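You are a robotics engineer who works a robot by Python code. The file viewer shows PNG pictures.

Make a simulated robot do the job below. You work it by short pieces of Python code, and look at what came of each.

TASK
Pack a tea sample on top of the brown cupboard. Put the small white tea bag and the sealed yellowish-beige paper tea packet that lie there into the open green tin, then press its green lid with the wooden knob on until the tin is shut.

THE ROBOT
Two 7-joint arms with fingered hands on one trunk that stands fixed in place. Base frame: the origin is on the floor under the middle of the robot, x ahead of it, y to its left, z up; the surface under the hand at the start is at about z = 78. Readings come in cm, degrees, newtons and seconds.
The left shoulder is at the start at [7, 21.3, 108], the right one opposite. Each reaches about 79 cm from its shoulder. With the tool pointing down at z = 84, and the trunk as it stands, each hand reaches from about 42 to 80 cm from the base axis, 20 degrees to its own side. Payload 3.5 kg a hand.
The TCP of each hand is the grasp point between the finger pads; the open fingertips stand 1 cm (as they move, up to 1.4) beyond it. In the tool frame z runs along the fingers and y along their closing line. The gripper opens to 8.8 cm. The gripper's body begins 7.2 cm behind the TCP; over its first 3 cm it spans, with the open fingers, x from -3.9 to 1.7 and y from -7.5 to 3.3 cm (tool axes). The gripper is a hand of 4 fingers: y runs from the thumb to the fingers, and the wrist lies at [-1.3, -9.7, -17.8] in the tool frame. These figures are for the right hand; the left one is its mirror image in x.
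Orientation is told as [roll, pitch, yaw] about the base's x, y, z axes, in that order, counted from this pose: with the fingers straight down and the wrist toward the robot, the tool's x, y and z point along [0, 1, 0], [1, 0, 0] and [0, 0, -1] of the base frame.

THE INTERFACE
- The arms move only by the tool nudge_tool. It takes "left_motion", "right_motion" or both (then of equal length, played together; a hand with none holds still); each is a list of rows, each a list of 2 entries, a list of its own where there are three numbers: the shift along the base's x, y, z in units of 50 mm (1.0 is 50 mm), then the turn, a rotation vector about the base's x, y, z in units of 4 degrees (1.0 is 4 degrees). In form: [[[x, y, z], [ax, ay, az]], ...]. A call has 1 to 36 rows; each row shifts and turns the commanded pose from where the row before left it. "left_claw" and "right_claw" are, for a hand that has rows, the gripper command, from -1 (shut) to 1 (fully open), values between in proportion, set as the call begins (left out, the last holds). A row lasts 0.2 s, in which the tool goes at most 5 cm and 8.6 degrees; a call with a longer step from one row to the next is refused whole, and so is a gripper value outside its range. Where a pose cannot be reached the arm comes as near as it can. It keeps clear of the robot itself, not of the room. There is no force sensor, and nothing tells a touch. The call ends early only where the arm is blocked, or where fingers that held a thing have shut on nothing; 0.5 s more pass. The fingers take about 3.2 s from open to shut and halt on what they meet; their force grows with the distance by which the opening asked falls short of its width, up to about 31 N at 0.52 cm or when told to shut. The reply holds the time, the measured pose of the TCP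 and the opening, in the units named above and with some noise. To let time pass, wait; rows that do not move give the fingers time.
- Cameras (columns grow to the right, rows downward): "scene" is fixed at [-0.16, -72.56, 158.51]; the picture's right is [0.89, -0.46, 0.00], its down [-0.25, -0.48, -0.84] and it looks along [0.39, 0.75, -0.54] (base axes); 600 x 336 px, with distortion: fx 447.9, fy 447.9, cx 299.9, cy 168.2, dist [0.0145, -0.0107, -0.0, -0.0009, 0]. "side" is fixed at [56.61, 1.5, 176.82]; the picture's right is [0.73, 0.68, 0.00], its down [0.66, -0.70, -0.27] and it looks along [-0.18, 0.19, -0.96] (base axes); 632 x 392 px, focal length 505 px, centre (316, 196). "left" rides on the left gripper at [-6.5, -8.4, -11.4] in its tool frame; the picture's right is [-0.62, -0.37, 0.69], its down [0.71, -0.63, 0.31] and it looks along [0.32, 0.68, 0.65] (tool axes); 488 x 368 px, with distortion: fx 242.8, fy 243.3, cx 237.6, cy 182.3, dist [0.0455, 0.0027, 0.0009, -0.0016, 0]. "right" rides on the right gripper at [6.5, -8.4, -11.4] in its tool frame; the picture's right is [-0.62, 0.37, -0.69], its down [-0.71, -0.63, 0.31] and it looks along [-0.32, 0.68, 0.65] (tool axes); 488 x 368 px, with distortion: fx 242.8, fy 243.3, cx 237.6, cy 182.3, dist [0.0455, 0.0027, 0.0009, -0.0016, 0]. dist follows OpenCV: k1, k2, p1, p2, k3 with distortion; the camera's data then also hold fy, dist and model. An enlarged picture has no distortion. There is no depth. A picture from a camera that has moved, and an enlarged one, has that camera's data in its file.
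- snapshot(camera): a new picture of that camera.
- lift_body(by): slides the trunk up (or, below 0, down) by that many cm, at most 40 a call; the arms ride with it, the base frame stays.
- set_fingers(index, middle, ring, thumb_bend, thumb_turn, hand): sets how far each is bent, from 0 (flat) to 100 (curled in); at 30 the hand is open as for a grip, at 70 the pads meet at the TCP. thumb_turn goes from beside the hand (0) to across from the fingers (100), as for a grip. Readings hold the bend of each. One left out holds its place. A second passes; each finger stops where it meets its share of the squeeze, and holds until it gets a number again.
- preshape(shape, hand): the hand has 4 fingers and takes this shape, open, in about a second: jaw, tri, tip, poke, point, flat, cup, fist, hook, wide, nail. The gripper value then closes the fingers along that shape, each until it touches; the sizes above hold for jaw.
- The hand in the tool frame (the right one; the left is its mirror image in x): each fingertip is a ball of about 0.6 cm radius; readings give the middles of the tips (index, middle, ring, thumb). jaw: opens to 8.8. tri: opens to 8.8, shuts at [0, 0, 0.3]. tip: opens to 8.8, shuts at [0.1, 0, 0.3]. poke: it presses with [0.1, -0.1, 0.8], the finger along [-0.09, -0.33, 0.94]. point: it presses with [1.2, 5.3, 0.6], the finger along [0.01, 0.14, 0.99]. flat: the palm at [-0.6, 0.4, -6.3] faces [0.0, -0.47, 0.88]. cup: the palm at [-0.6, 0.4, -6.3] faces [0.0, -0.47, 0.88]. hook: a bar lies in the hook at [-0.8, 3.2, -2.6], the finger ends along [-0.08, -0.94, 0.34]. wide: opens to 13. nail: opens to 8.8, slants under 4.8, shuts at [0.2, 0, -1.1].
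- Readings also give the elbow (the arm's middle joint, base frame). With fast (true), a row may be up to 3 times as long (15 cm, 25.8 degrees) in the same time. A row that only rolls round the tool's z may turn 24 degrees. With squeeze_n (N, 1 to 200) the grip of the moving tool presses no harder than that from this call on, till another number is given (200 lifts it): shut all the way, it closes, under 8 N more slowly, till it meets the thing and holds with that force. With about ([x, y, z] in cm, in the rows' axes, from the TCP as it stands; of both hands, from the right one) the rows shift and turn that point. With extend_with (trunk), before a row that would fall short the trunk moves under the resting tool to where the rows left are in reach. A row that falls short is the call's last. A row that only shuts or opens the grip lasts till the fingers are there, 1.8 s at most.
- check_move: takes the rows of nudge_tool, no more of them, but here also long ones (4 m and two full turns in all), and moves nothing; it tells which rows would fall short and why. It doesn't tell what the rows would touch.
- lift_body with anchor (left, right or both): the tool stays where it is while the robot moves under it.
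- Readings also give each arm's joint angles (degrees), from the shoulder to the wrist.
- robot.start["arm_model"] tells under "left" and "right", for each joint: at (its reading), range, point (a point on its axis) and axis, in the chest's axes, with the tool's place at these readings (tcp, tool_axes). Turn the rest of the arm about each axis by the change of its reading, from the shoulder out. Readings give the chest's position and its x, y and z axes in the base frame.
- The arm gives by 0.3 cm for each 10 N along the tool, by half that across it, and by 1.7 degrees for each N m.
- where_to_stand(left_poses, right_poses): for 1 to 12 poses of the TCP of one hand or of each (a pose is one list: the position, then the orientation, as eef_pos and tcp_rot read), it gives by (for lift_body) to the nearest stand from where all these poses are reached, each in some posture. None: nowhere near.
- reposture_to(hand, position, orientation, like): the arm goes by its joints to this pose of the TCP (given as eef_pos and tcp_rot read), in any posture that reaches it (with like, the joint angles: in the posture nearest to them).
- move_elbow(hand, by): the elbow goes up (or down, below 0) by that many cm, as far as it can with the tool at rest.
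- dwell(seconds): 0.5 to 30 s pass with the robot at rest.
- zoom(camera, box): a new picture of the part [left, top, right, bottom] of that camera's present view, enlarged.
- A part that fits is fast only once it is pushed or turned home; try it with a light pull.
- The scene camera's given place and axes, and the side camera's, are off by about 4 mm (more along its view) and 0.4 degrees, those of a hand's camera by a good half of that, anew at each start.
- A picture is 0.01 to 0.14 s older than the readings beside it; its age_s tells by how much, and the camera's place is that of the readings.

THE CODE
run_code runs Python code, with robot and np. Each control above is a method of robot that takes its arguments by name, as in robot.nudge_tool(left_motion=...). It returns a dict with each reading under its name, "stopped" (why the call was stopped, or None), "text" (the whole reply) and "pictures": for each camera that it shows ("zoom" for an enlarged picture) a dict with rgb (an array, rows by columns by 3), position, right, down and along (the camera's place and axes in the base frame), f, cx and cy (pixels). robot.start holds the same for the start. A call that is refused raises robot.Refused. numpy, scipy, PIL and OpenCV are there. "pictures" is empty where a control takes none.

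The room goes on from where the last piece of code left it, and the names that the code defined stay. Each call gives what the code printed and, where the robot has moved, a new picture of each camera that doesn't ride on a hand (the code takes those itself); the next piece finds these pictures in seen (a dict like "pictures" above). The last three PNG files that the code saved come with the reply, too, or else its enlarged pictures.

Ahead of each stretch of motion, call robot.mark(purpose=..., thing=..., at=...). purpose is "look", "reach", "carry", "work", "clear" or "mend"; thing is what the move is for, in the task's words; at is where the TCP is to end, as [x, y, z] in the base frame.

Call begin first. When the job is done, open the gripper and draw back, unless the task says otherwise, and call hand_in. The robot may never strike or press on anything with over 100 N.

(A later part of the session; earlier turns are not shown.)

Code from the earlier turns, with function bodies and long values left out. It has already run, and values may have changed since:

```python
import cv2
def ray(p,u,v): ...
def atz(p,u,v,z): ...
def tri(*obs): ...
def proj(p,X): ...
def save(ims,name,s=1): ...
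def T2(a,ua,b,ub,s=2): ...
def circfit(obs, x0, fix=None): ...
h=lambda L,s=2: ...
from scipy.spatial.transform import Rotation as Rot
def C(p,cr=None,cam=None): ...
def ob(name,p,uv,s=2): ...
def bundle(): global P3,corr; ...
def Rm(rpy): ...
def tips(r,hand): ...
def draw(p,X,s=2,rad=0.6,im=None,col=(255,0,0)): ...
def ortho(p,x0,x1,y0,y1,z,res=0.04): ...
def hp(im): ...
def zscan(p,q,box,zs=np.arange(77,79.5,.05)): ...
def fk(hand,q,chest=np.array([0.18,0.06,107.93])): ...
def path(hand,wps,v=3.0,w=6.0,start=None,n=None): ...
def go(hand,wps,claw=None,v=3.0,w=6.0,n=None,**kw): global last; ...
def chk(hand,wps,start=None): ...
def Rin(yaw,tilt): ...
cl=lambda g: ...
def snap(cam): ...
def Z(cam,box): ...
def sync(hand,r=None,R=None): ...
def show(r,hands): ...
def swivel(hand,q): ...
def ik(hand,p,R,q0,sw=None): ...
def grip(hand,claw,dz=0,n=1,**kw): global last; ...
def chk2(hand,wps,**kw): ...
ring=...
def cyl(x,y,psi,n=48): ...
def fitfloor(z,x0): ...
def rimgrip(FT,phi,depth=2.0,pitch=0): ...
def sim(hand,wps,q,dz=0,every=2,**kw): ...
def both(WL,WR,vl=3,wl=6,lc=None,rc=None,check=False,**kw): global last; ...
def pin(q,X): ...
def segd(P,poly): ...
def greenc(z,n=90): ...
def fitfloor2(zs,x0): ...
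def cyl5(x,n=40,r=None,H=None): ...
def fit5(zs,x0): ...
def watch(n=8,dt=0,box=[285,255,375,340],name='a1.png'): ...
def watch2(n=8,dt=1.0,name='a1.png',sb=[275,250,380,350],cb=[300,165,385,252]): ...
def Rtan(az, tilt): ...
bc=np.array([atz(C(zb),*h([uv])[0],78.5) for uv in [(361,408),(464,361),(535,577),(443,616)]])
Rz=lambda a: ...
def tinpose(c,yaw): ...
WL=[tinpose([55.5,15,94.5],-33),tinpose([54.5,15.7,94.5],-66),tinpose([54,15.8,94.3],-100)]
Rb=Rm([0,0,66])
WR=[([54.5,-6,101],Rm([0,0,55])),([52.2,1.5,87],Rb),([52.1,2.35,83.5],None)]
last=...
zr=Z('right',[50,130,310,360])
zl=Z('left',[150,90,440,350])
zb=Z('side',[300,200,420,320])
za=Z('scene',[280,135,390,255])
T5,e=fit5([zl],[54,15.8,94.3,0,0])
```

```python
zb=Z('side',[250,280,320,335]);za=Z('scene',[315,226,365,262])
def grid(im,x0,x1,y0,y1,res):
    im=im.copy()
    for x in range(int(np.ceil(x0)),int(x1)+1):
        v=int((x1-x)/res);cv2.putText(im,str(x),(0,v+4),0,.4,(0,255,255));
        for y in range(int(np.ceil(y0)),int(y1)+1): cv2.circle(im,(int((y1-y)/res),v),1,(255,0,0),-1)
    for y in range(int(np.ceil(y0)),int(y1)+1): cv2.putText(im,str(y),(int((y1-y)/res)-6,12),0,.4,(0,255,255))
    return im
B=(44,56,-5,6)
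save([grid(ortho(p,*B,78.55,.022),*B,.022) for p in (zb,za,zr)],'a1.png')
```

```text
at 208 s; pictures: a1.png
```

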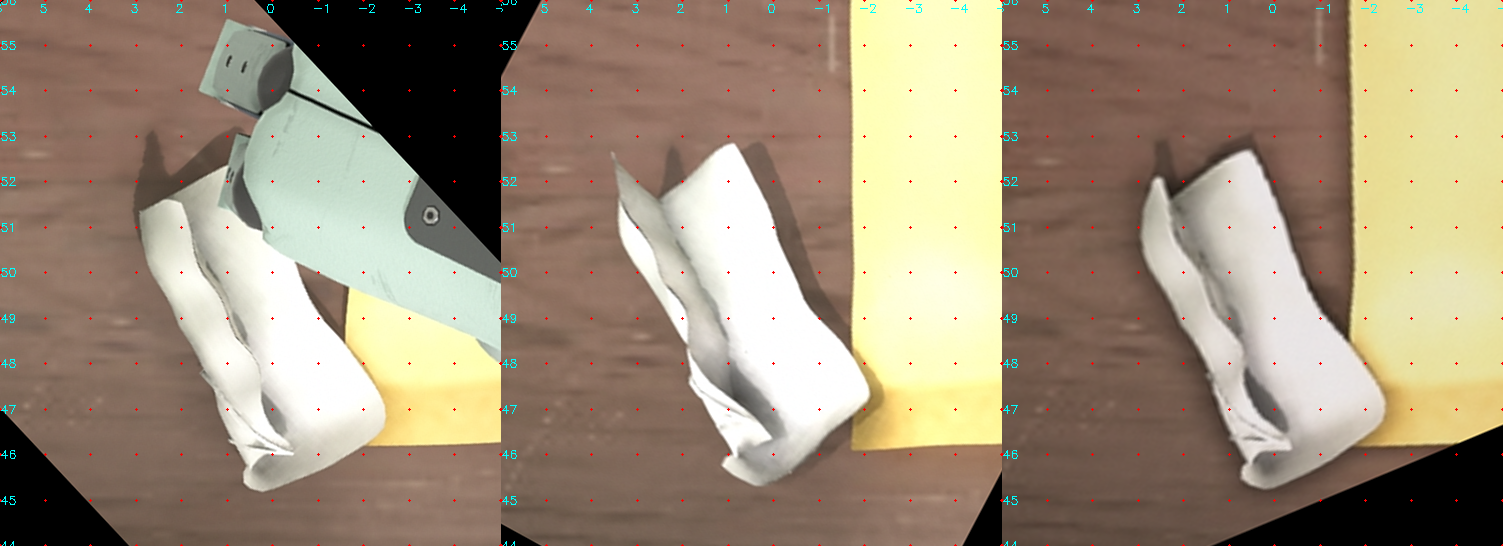

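```python
Rb=Rm([0,0,111])
W=[([50.3,1.2,85],Rb),([50.1,1.6,81.5],None),([50.1,1.6,79.0],None)]
if chk2('right',W,v=2,w=6):
    robot.mark(purpose='mend',thing='small white tea bag',at=[50.1,1.6,79.0])
    go('right',W,v=2,w=6,claw=cl(3.8))
    zr=Z('right',[110,150,310,340]);save(draw(zr,tips(last,'right')),'a1.png')
    grip('right',-1,n=8,squeeze_n=4)
    zr=Z('right',[110,150,310,340]);save(zr,'a2.png',2)
    za=Z('scene',[310,215,370,260]);save(za,'a3.png',2)
```

```text
14 every row is in reach
right fingertips at the last pose, as now bent (base frame): [[49.0, 2.2, 78.8], [50.4, 2.7, 78.8], [52.2, 1.6, 83.8], [50.4, 0.4, 78.9]]
stopped None | time: 211.1 | right_eef_pos: [50.09, 1.44, 78.98] | right_tcp_rot: [0.2, 0.0, 110.9] | right_finger_gap: 3.92 | right_shape: tri | right_bend: [53.0, 53.0, 95.0, 50.0, 100.0] | right_fingertips: [[0.67, 2.54, 0.27], [-0.81, 2.45, 0.32], [-2.02, -0.63, -4.73], [0.01, -2.62, 0.22]] | right_joint angles: [81.1, -4.6, 21.0, 45.5, -19.5, -45.5, -94.8] | right_elbow: [35.55, -17.72, 117.0] | right joints allow a turn about the tool's z of: [150.0, -10.0] | chest position: [0.58, 0.15, 124.05]
stopped None | time: 214.8 | right_eef_pos: [50.08, 1.4, 79.01] | right_tcp_rot: [0.2, 0.0, 110.9] | right_finger_gap: 0.02 | right_shape: tri | right_bend: [70.0, 71.0, 99.0, 70.0, 100.0] | right_fingertips: [[0.78, 0.11, 0.26], [-0.68, 0.35, 0.46], [-2.08, -0.52, -5.21], [-0.05, -1.08, 0.43]] | right_joint angles: [81.1, -4.5, 21.0, 45.5, -19.5, -45.5, -94.8] | right_elbow: [35.55, -17.72, 117.0] | right joints allow a turn about the tool's z of: [150.0, -10.0] | chest position: [0.54, 0.15, 124.05]
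at 216 s; pictures: scene, side, a1.png, a2.png, a3.png
```

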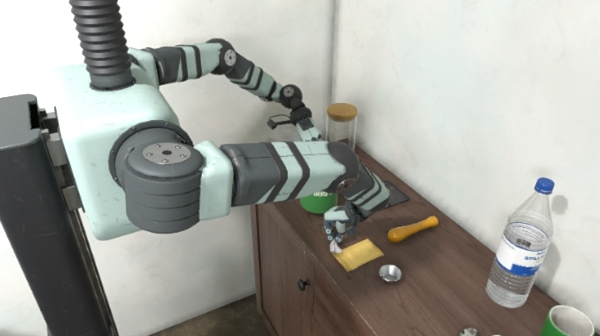

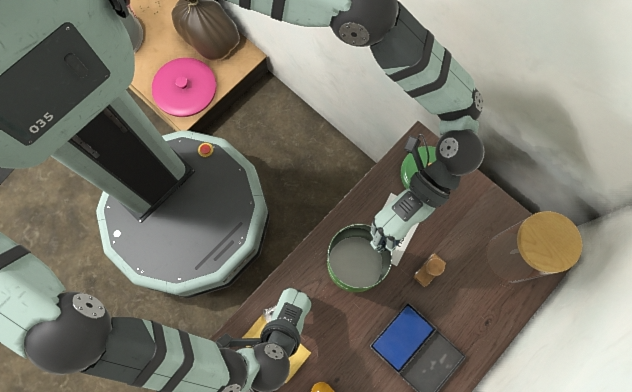

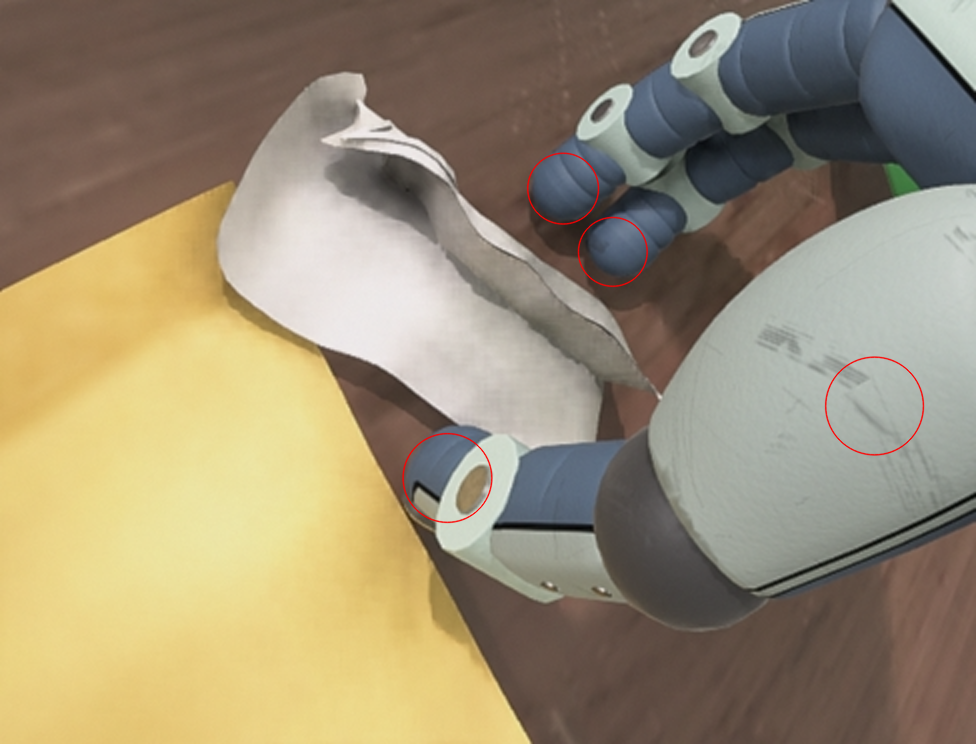

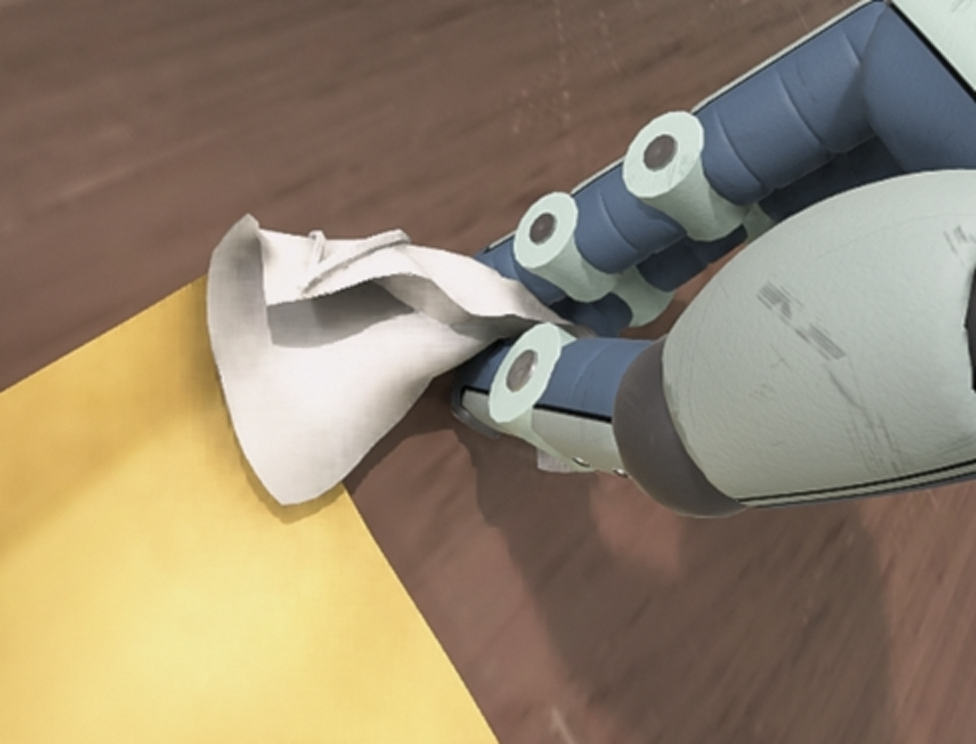

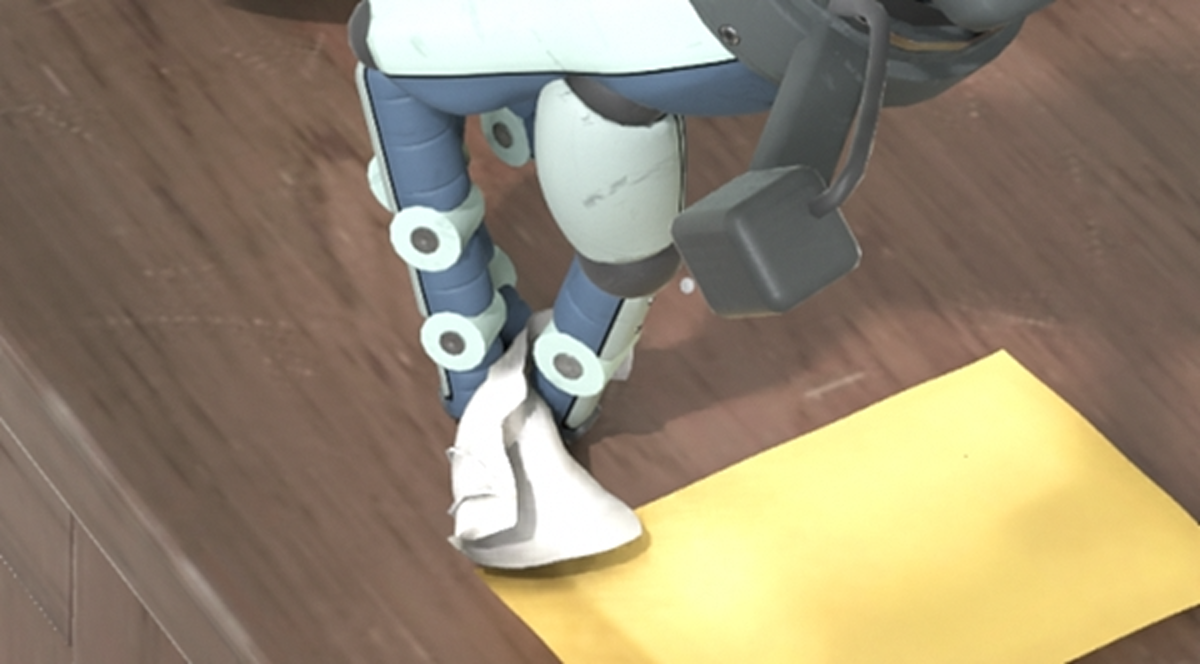

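```python
robot.mark(purpose='carry',thing='small white tea bag',at=[54.8,7.6,89.5])
go('right',[([50.2,1.6,83],None),([53.5,-2.5,96],Rm([0,0,80]))],v=2.0,w=5)
zr=Z('right',[50,130,310,360]);save(zr,'a1.png',2)
```

```text
stopped None | time: 218.7 | right_eef_pos: [53.48, -2.68, 96.01] | right_tcp_rot: [0.0, -0.1, 80.1] | right_finger_gap: 0.02 | right_shape: tri | right_bend: [70.0, 70.0, 99.0, 70.0, 100.0] | right_fingertips: [[0.78, 0.11, 0.26], [-0.68, 0.35, 0.46], [-2.08, -0.52, -5.21], [-0.1, -0.95, 0.44]] | right_joint angles: [114.9, 9.8, 25.5, 84.6, -10.3, -24.9, -74.5] | right_elbow: [34.8, -25.3, 134.05] | right joints allow a turn about the tool's z of: [140.0, -80.0] | chest position: [0.57, 0.11, 124.06]
at 219 s; pictures: scene, side, a1.png
```

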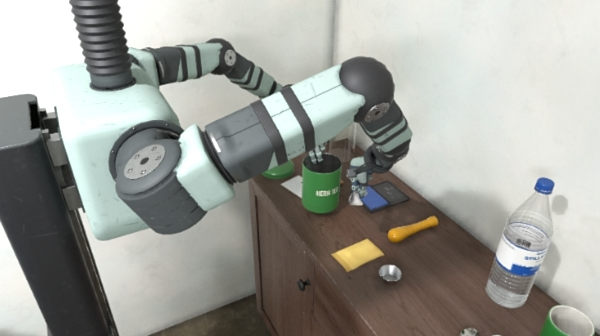

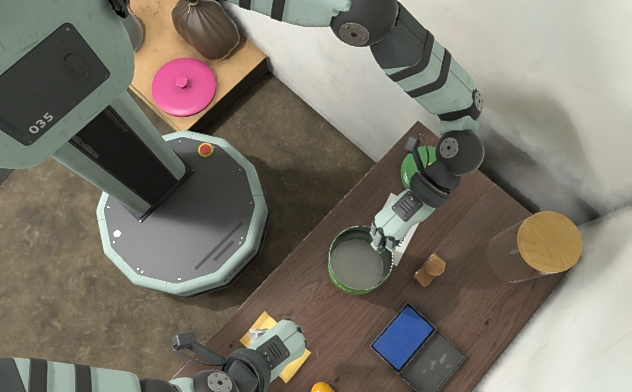

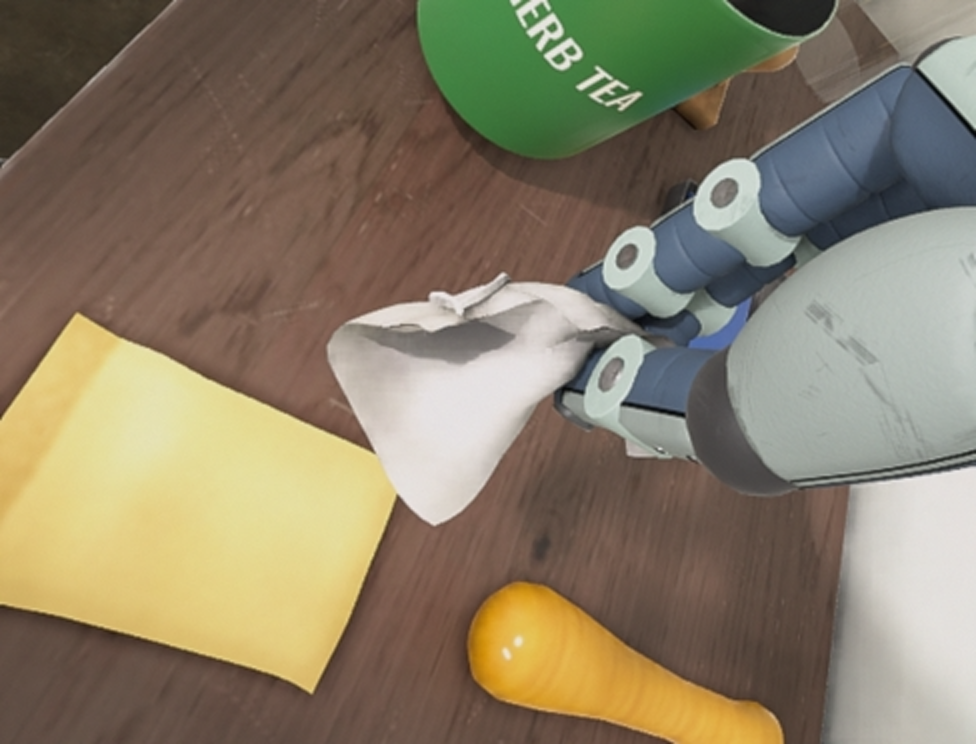

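```python
zl=Z('left',[150,90,440,350]);T5,e=fit5([zl],T5);print(T5,e)
off=Rot.from_rotvec(np.radians([-T5[3],-T5[4],0])).as_matrix()@(T5[:3]-np.array(last['left_eef_pos']));print(off)
pt=np.array([54.3,8.0,91.5])-off
W=[(pt+[0,0.4,2.0],None),(pt,None)]
if chk2('left',W,v=1.1):
    robot.mark(purpose='mend',thing='open green tin',at=pt.tolist())
    go('left',W,v=1.1)
    zl=Z('left',[150,90,440,350]);T5,e=fit5([zl],[54.3,8,91.5,0,0]);print(T5,e)
    if max(abs(T5[3]),abs(T5[4]))<3 and T5[2]<91.85:
        robot.mark(purpose='clear',thing='open green tin',at=(pt+[0,0,6]).tolist())
        grip('left',cl(3.6))
        go('left',[(pt+[0,0.3,6],None)],v=1.6)
    save(Z('left',[150,90,488,350]),'a1.png',2)
```

```text
[54.04 15.02 94.05  1.72  0.35] 0.40295626165986237
[-1.11 -5.21  2.5 ]
11 every row is in reach
left fingertips at the last pose, as now bent (base frame): [[54.7, 12.8, 88.6], [56.1, 12.5, 89.0], [56.2, 15.1, 94.5], [55.5, 13.7, 88.6]]
stopped None | time: 221.3 | left_eef_pos: [55.39, 13.07, 89.19] | left_tcp_rot: [17.3, -17.4, -103.8] | left_finger_gap: 0.0 | left_shape: tri | left_bend: [71.0, 70.0, 100.0, 70.0, 100.0] | left_fingertips: [[-0.76, 0.4, 0.33], [0.8, 0.52, 0.35], [2.11, -0.31, -5.6], [0.04, -0.67, 0.25]] | left_joint angles: [89.4, 18.1, 5.1, 52.2, -64.6, -33.3, -84.6] | left_elbow: [35.34, 30.26, 120.9] | left joints allow a turn about the tool's z of: [120.0, -350.0] | chest position: [0.55, 0.09, 124.07]
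[54.24  7.95 91.5   0.27  0.24] 0.3583996333174666
stopped None | time: 224.4 | left_eef_pos: [55.34, 13.16, 88.99] | left_tcp_rot: [17.1, -17.3, -103.8] | left_finger_gap: 3.3 | left_shape: tri | left_bend: [54.0, 54.0, 95.0, 55.0, 100.0] | left_fingertips: [[-0.74, 2.31, 0.32], [0.69, 2.44, 0.31], [2.15, -0.6, -4.7], [-0.02, -2.41, 0.35]] | left_joint angles: [88.5, 18.4, 5.9, 50.8, -64.7, -34.2, -84.1] | left_elbow: [34.71, 30.33, 120.28] | left joints allow a turn about the tool's z of: [120.0, -350.0] | chest position: [0.54, 0.07, 124.06]
stopped None | time: 226.6 | left_eef_pos: [55.31, 13.39, 95.02] | left_tcp_rot: [17.1, -17.3, -103.8] | left_finger_gap: 3.3 | left_shape: tri | left_bend: [54.0, 54.0, 95.0, 55.0, 100.0] | left_fingertips: [[-0.74, 2.31, 0.32], [0.69, 2.44, 0.31], [2.15, -0.6, -4.7], [-0.02, -2.41, 0.35]] | left_joint angles: [100.9, 17.9, 0.4, 62.3, -66.2, -32.6, -83.0] | left_elbow: [35.35, 30.51, 126.29] | left joints allow a turn about the tool's z of: [100.0, -330.0] | chest position: [0.54, 0.12, 123.98]
at 227 s; pictures: scene, side, a1.png
```

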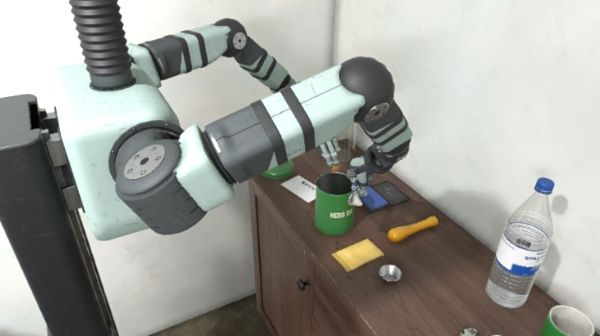

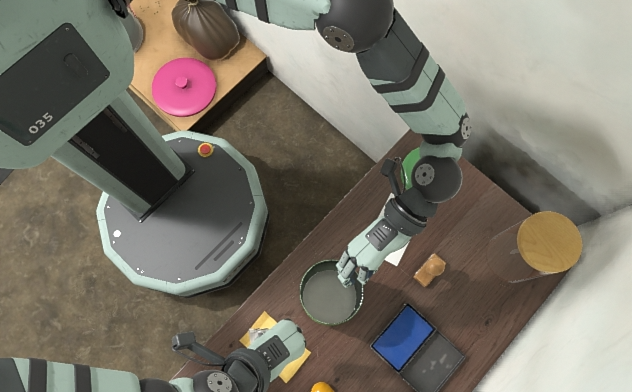

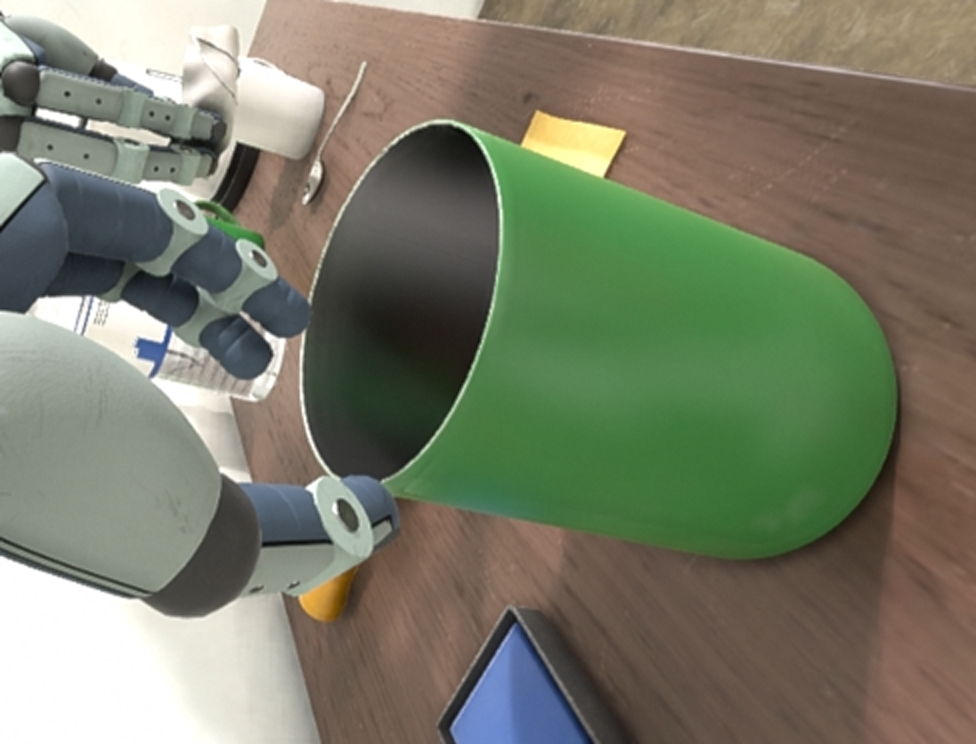

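```python
zb=Z('side',[285,250,378,336]);za=Z('scene',[295,160,380,245]);zl=Z('left',[150,90,488,350])
print(fit5([za,zl],[54.3,8,91.5,0,0]))
zc=Z('side',[350,185,440,275])
RLid=Rm([0,0,-25])
WL=[([53.5,27,95],Rm([8,-8,-60])),([52,38,90],RLid),([51.85,40,86.5],None)]
WR=[([54.4,3.5,96.3],None),([55.2,7.6,95],None)]
if both(WL,WR,vl=2.6,wl=6,check=True):
    robot.mark(purpose='carry',thing='small white tea bag',at=[55.2,7.6,89.5])
    both(WL,WR,vl=2.6,wl=6,lc=cl(4.0))
    TIN=np.array([54.25,8.0,91.55,5.31])
    save([draw(zb,ring(TIN),rad=.05,s=1),zc['rgb']],'a1.png',1.3)
    zr=Z('right',[50,130,310,360]);save(draw(zr,ring(TIN),rad=.05),'a2.png')
    zb2=Z('side',[285,250,378,336]);save(draw(zb2,ring(TIN),rad=.05),'a3.png')
```

```text
(array([54.11,  8.14, 91.69, -0.16, -0.08]), np.float64(0.7734793967370486))
18 every row is in reach
left fingertips at the last pose, as now bent (base frame): [[53.7, 38.3, 86.1], [54.3, 39.6, 86.1], [52.2, 42.1, 91.1], [49.6, 41.0, 86.1]]
right fingertips at the last pose, as now bent (base frame): [[54.4, 7.6, 94.8], [55.9, 7.6, 94.7], [57.1, 6.5, 100.3], [55.1, 6.4, 94.7]]
stopped None | time: 234.6 | left_eef_pos: [51.71, 39.95, 86.37] | left_tcp_rot: [-0.1, -0.1, -25.0] | left_finger_gap: 3.76 | left_shape: tri | left_bend: [52.0, 52.0, 95.0, 54.0, 100.0] | left_fingertips: [[-0.69, 2.55, 0.3], [0.71, 2.61, 0.29], [2.15, -0.6, -4.7], [-0.02, -2.56, 0.35]] | left_joint angles: [108.9, 33.9, -16.3, 81.9, -37.3, -2.2, -52.2] | left_elbow: [30.37, 38.16, 129.22] | right_eef_pos: [55.1, 7.36, 95.13] | right_tcp_rot: [0.0, -0.2, 80.2] | right_finger_gap: 0.02 | right_shape: tri | right_bend: [70.0, 70.0, 99.0, 70.0, 100.0] | right_fingertips: [[0.78, 0.11, 0.26], [-0.68, 0.35, 0.46], [-2.08, -0.52, -5.21], [-0.1, -0.95, 0.44]] | right_joint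 angles: [107.2, -3.9, 31.3, 68.1, -6.8, -27.1, -66.3] | right_elbow: [36.06, -17.75, 130.24] | left joints allow a turn about the tool's z of: [70.0, -150.0] | right joints allow a turn about the tool's z of: [100.0, -40.0] | chest position: [0.55, 0.09, 123.99]
at 236 s; pictures: scene, side, a1.png, a2.png, a3.png
```

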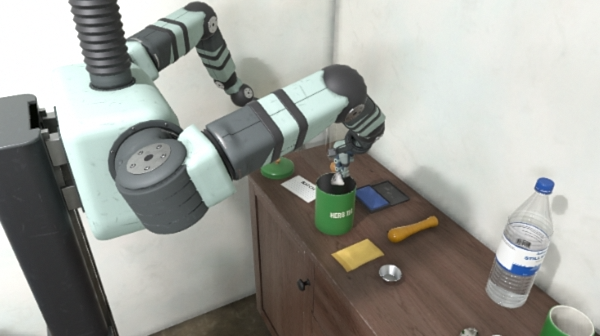

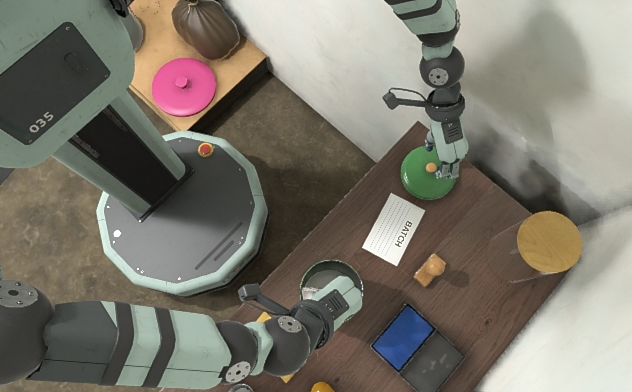

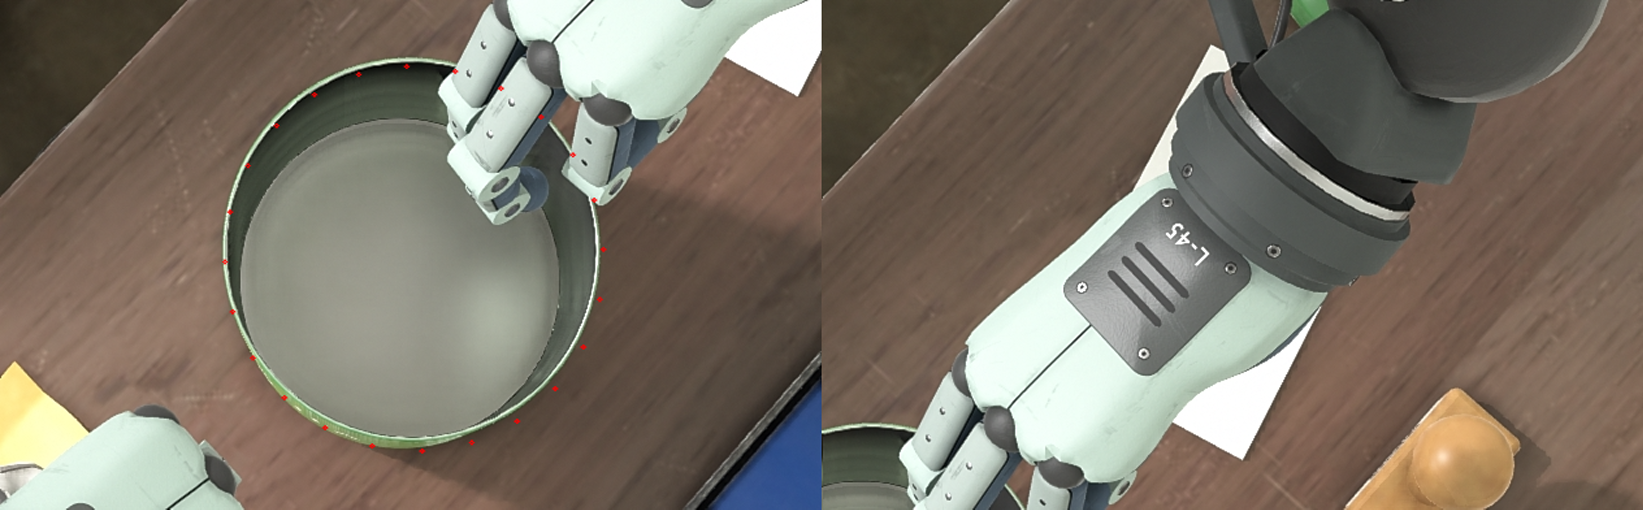

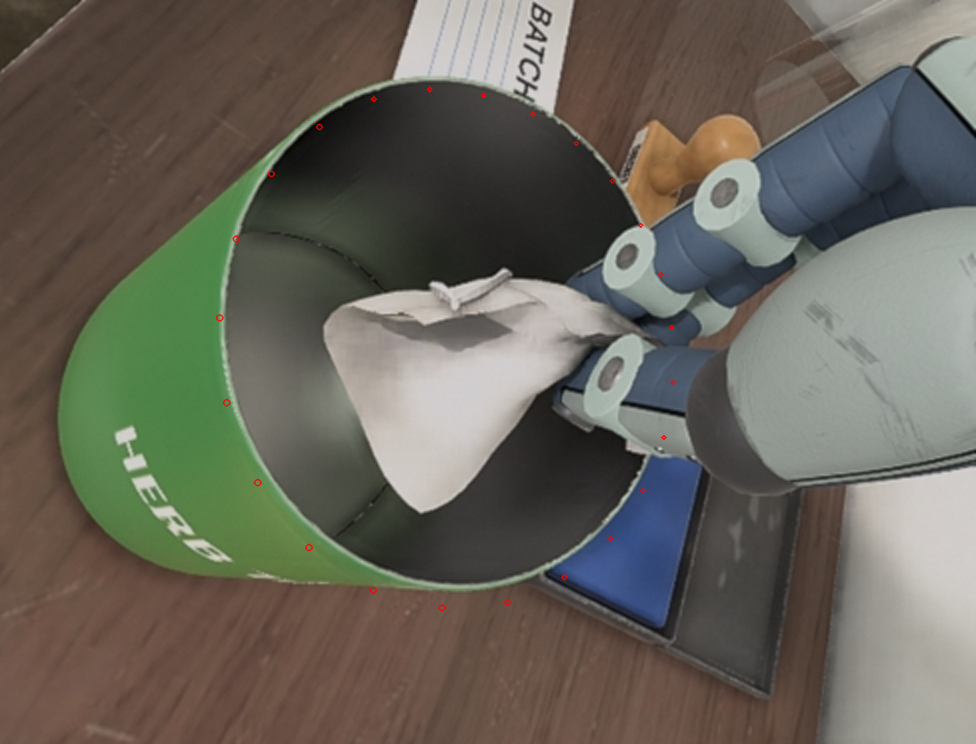

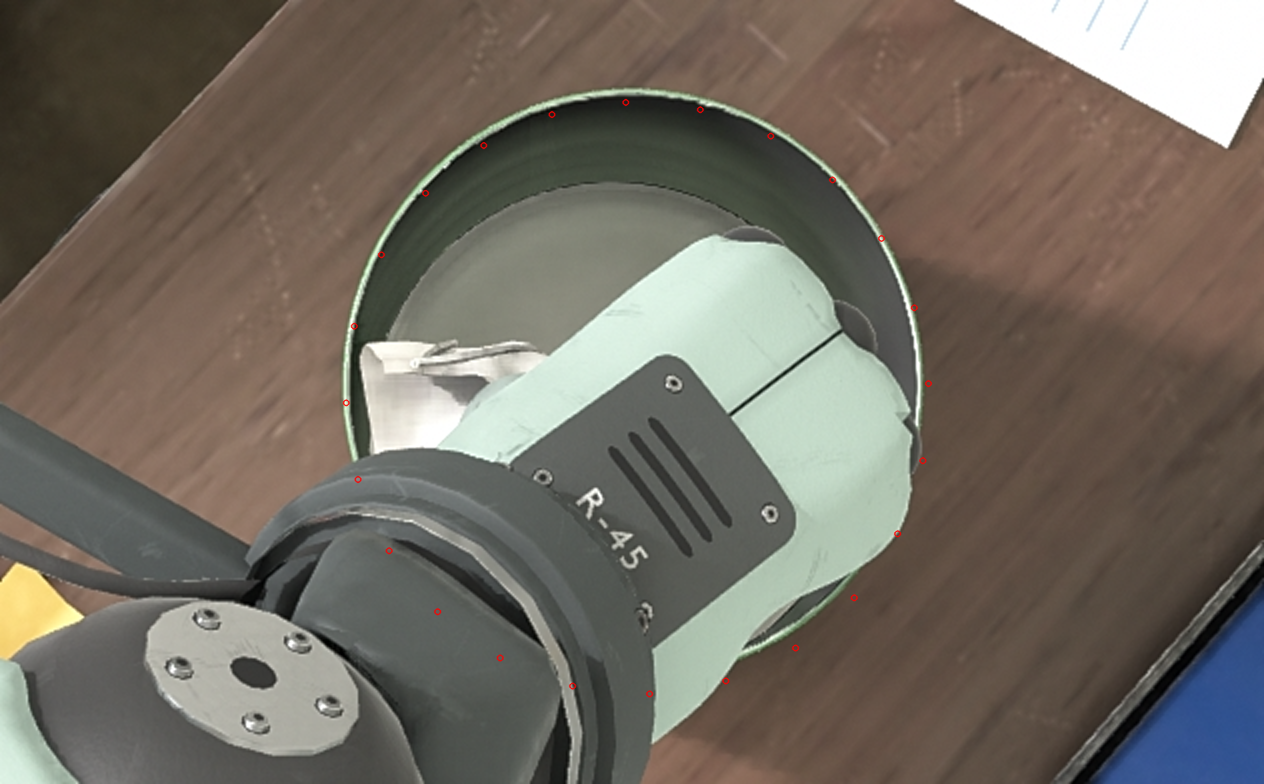

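```python
TIN=circfit([(C(zb2),h([(343,380),(628,88),(924,385),(745,658),(425,180),(840,178)]))],[54,8,91.58,5.3],fix={2:91.58})[0];print(TIN)
print(tri((C(zb2),*h([(362,345)])[0]),(C(zr),*h([(325,322)])[0])),atz(C(zr),*h([(425,512)])[0],94.2))
go('right',[([54.9,8.7,93.3],None),([54.9,8.7,89.7],None)],v=1.3)
zr=Z('right',[50,130,310,360]);save(zr,'a1.png',2)
robot.mark(purpose='clear',thing='small white tea bag',at=[54.9,8.7,95.5])
grip('right',cl(3.0))
zr=Z('right',[50,130,310,360]);save(zr,'a2.png',2)
zb2=Z('side',[285,250,378,336]);save(draw(zb2,ring(TIN),rad=.05),'a3.png')
```

```text
[54.05  8.14 91.58  5.3 ]
(array([50.3 ,  5.01, 94.81]), [0.06, 0.06]) [53.26  3.52 94.2 ]
stopped None | time: 237.9 | right_eef_pos: [54.87, 8.53, 89.78] | right_tcp_rot: [0.0, -0.2, 80.2] | right_finger_gap: 0.02 | right_shape: tri | right_bend: [70.0, 70.0, 99.0, 70.0, 100.0] | right_fingertips: [[0.78, 0.11, 0.26], [-0.68, 0.35, 0.46], [-2.08, -0.52, -5.21], [-0.1, -0.95, 0.44]] | right_joint angles: [98.9, -7.0, 29.5, 61.5, -7.7, -25.2, -67.7] | right_elbow: [36.2, -16.38, 126.02] | right joints allow a turn about the tool's z of: [100.0, -30.0] | chest position: [0.55, 0.12, 123.99]
stopped None | time: 239.1 | right_eef_pos: [54.85, 8.51, 89.8] | right_tcp_rot: [0.0, -0.2, 80.2] | right_finger_gap: 2.92 | right_shape: tri | right_bend: [56.0, 57.0, 95.0, 57.0, 100.0] | right_fingertips: [[0.76, 2.1, 0.28], [-0.71, 2.12, 0.33], [-2.13, -0.59, -4.67], [0.04, -2.11, 0.3]] | right_joint angles: [98.9, -7.0, 29.6, 61.5, -7.7, -25.1, -67.7] | right_elbow: [36.2, -16.38, 126.02] | right joints allow a turn about the tool's z of: [100.0, -30.0] | chest position: [0.54, 0.1, 123.99]
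at 239 s; pictures: scene, side, a1.png, a2.png, a3.png
```

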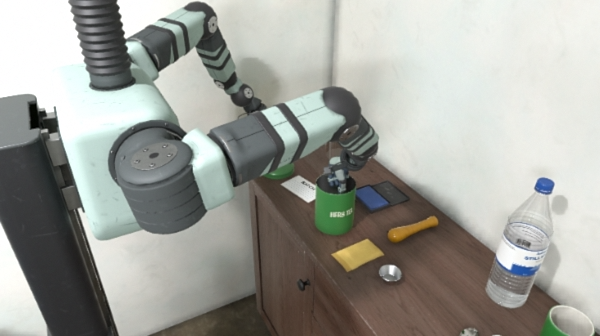

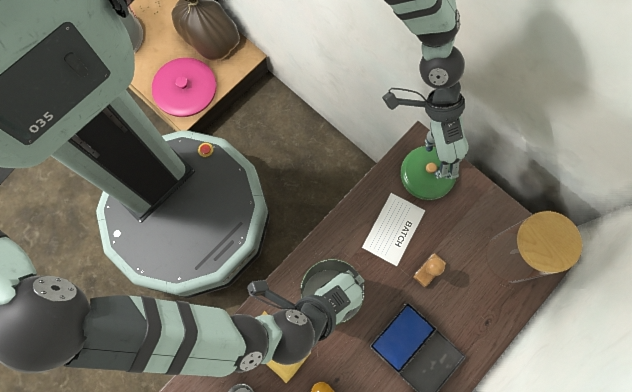

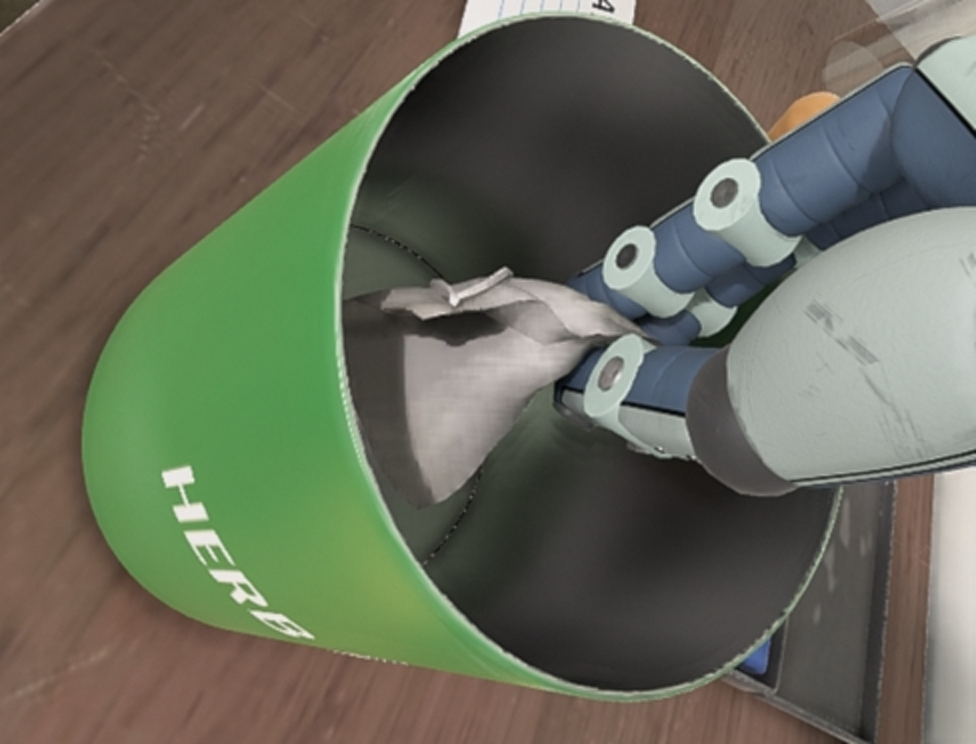

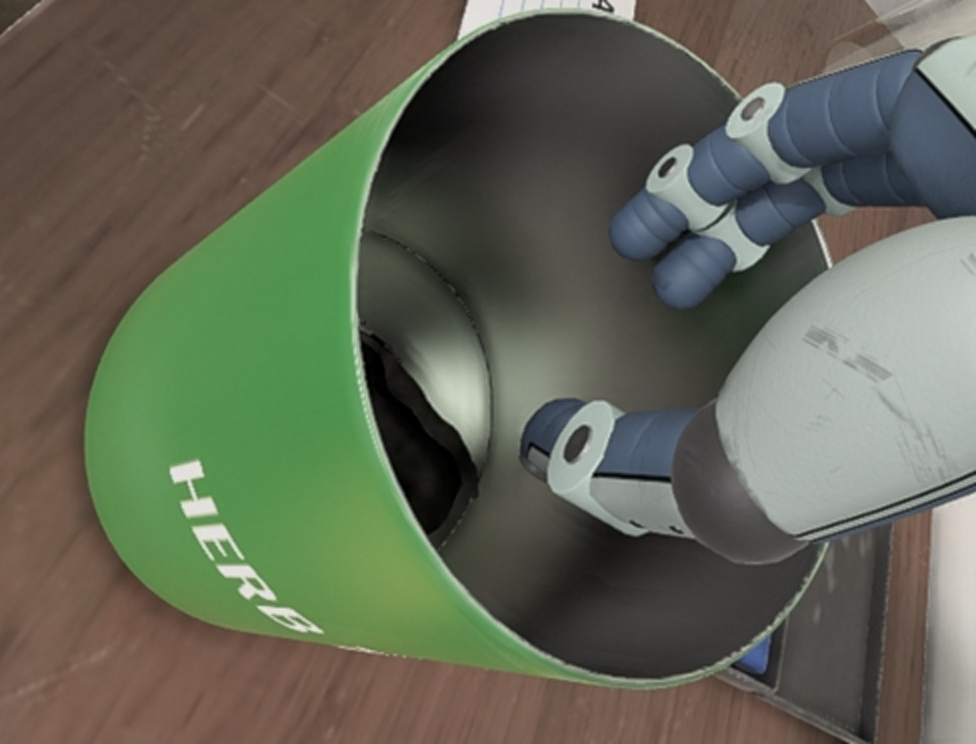

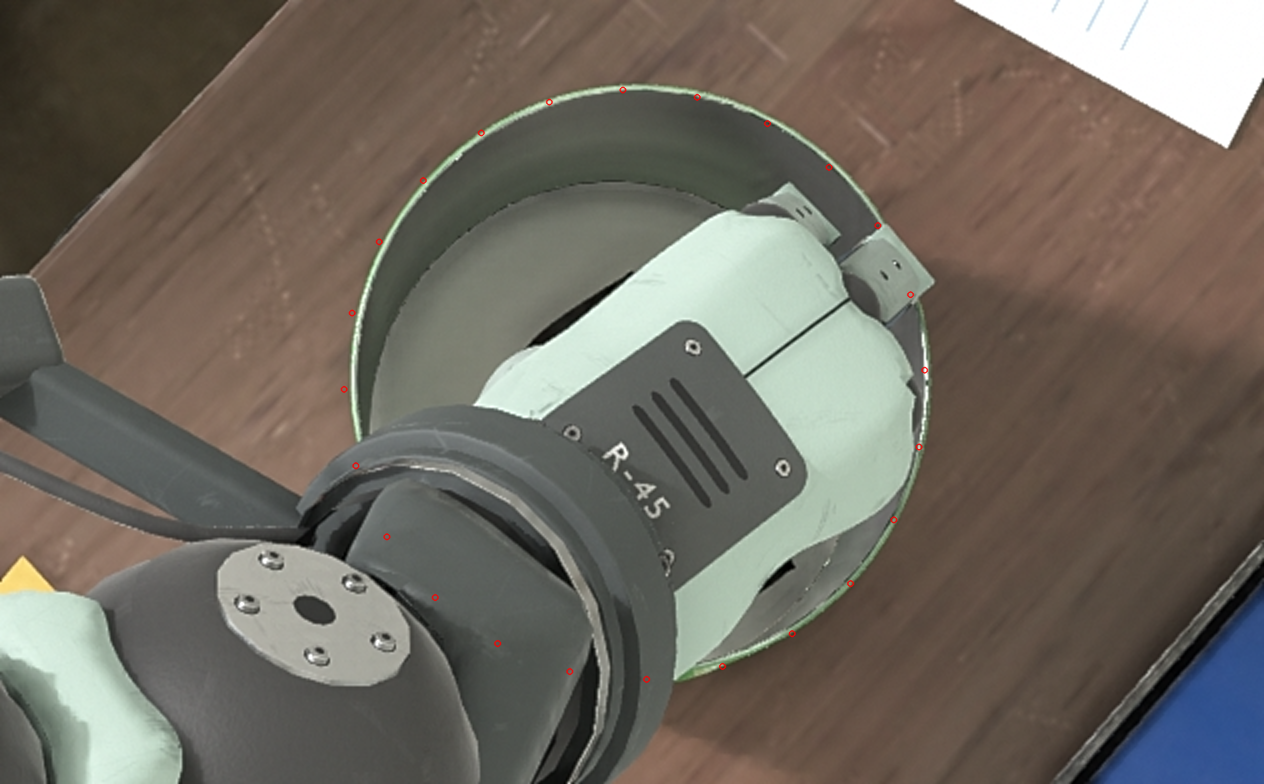

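```python
go('right',[([54.5,7.8,90.8],None),([54.3,7.3,95],None)],v=1.5)
za=Z('scene',[300,160,400,280]);save(draw(za,ring(TIN),rad=.05),'a1.png')
zp=Z('scene',[322,230,396,278]);save(zp,'a2.png',2)
zr=snap('right');save(zr,'a3.png',2)
```

```text
stopped None | time: 240.8 | right_eef_pos: [54.23, 7.07, 95.08] | right_tcp_rot: [0.0, -0.2, 80.2] | right_finger_gap: 2.93 | right_shape: tri | right_bend: [56.0, 57.0, 95.0, 57.0, 100.0] | right_fingertips: [[0.76, 2.1, 0.28], [-0.71, 2.12, 0.33], [-2.13, -0.59, -4.67], [0.04, -2.11, 0.3]] | right_joint angles: [108.1, -2.5, 32.5, 71.7, -5.3, -25.1, -67.7] | right_elbow: [35.84, -18.39, 130.98] | right joints allow a turn about the tool's z of: [90.0, -40.0] | chest position: [0.54, 0.1, 123.98]
at 241 s; pictures: scene, side, a1.png, a2.png, a3.png
```

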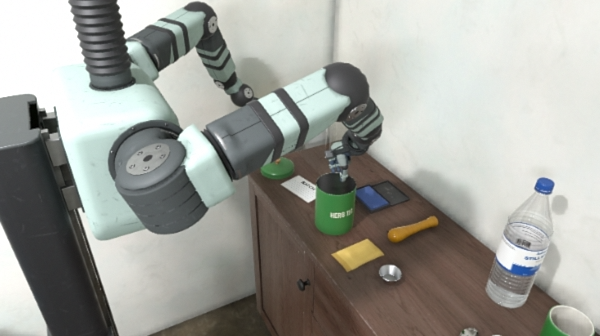

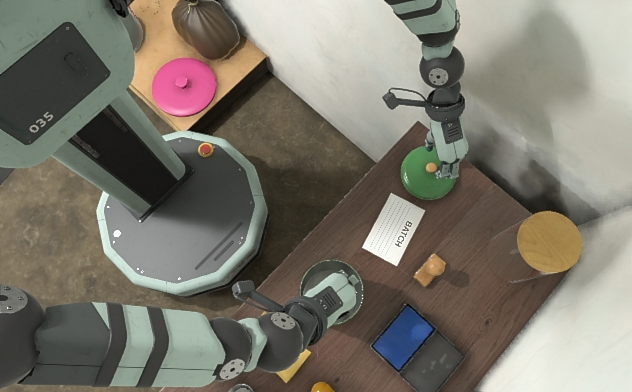

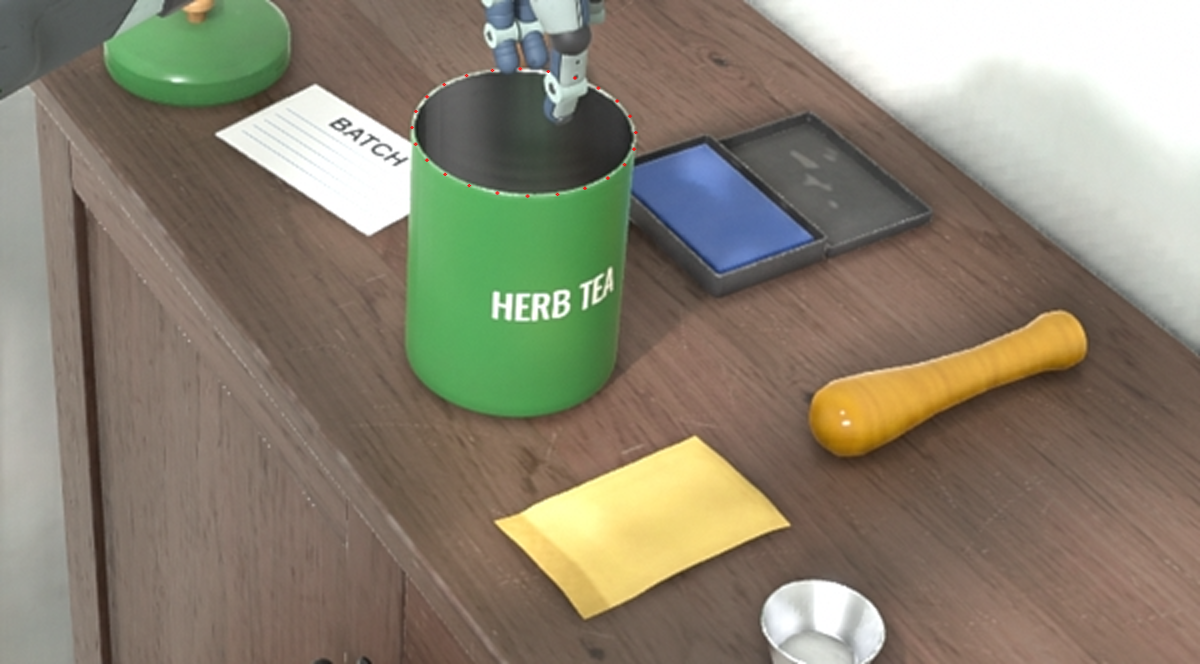

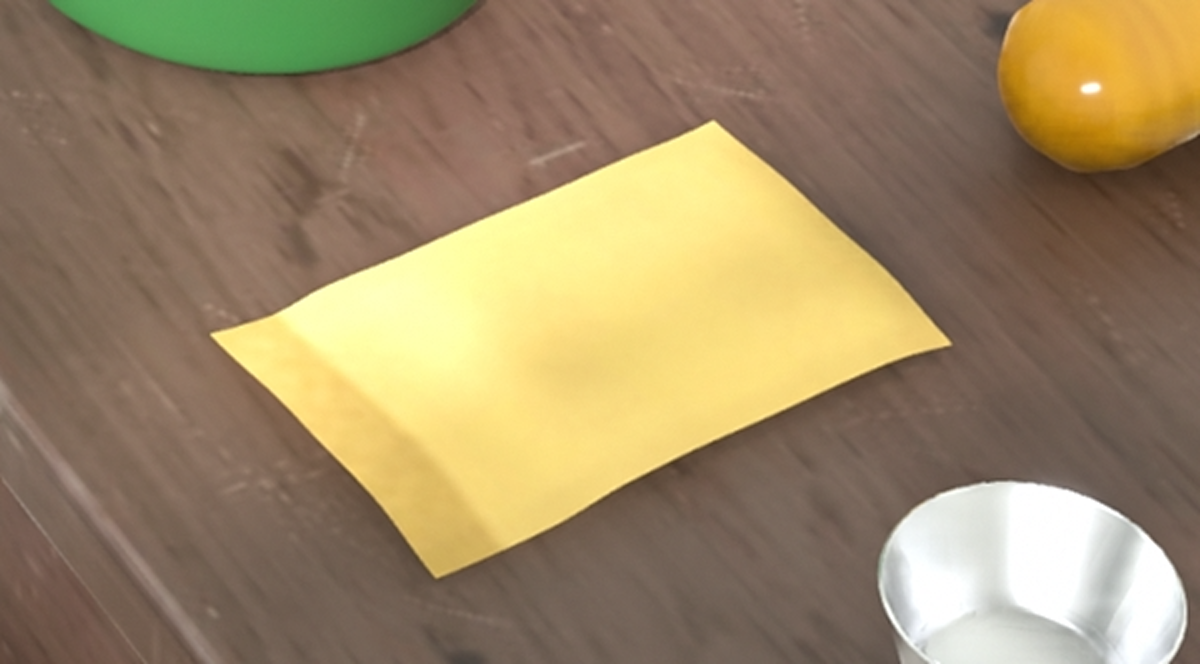

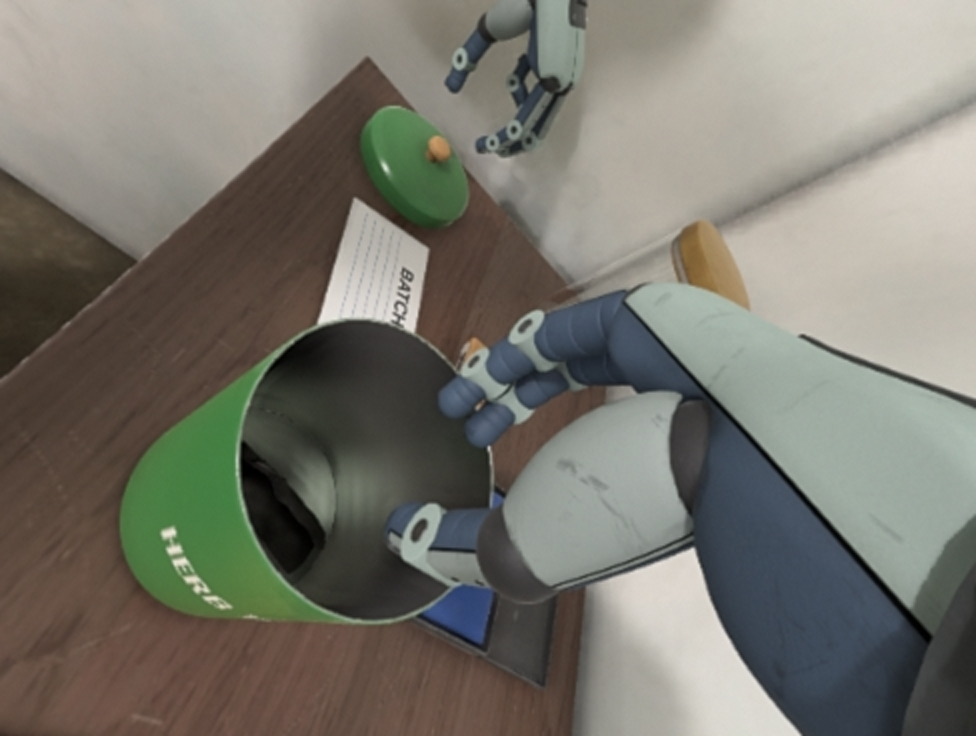

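```python
pc=np.array([atz(C(zp),*h([uv])[0],78.38) for uv in [(210,334),(437,578),(952,344),(714,121)]]);print(pc)
ax=(pc[2]+pc[3]-pc[0]-pc[1]);ax/=np.linalg.norm(ax);yw=90+np.degrees(np.arctan2(ax[1],ax[0]));g=(pc[0]+pc[1])/2+ax*2.3;print(g,yw)
Rg=Rm([0,0,yw])
W=[([50.5,-3,95],Rm([0,0,88])),([g[0],g[1]+.15,89],Rg),([g[0],g[1]+.15,82],None)]
if chk2('right',W,v=2.2):
    robot.mark(purpose='reach',thing='sealed yellowish-beige paper tea packet',at=[g[0],g[1],79.0])
    go('right',W,v=2.2,claw=cl(8.1))
    zr=Z('right',[70,130,330,368]);save(draw(zr,pc,rad=.1,im=draw(zr,tips(last,'right'))),'a1.png')
    zb2=Z('side',[285,250,378,336]);save(draw(zb2,ring(TIN),rad=.05),'a2.png')
```

```text
[[46.74 -2.25 78.38]
 [47.08 -9.33 78.38]
 [58.66 -8.83 78.38]
 [58.33 -1.77 78.38]]
[49.21 -5.69 78.38] 92.43186550253762
15 every row is in reach
right fingertips at the last pose, as now bent (base frame): [[48.3, -3.7, 81.8], [49.7, -3.6, 81.8], [51.3, -6.3, 86.8], [49.2, -8.0, 81.8]]
stopped None | time: 244.2 | right_eef_pos: [49.12, -5.78, 82.08] | right_tcp_rot: [-0.1, 0.0, 92.5] | right_finger_gap: 7.99 | right_shape: tri | right_bend: [33.0, 33.0, 95.0, 34.0, 98.0] | right_fingertips: [[0.75, 4.67, 0.23], [-0.73, 4.72, 0.34], [-2.13, -0.59, -4.67], [0.01, -4.69, 0.22]] | right_joint angles: [95.6, 8.7, 18.5, 75.6, -19.2, -24.5, -91.1] | right_elbow: [36.5, -24.7, 124.19] | right joints allow a turn about the tool's z of: [160.0, -80.0] | chest position: [0.54, 0.04, 123.98]
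at 244 s; pictures: scene, side, a1.png, a2.png
```

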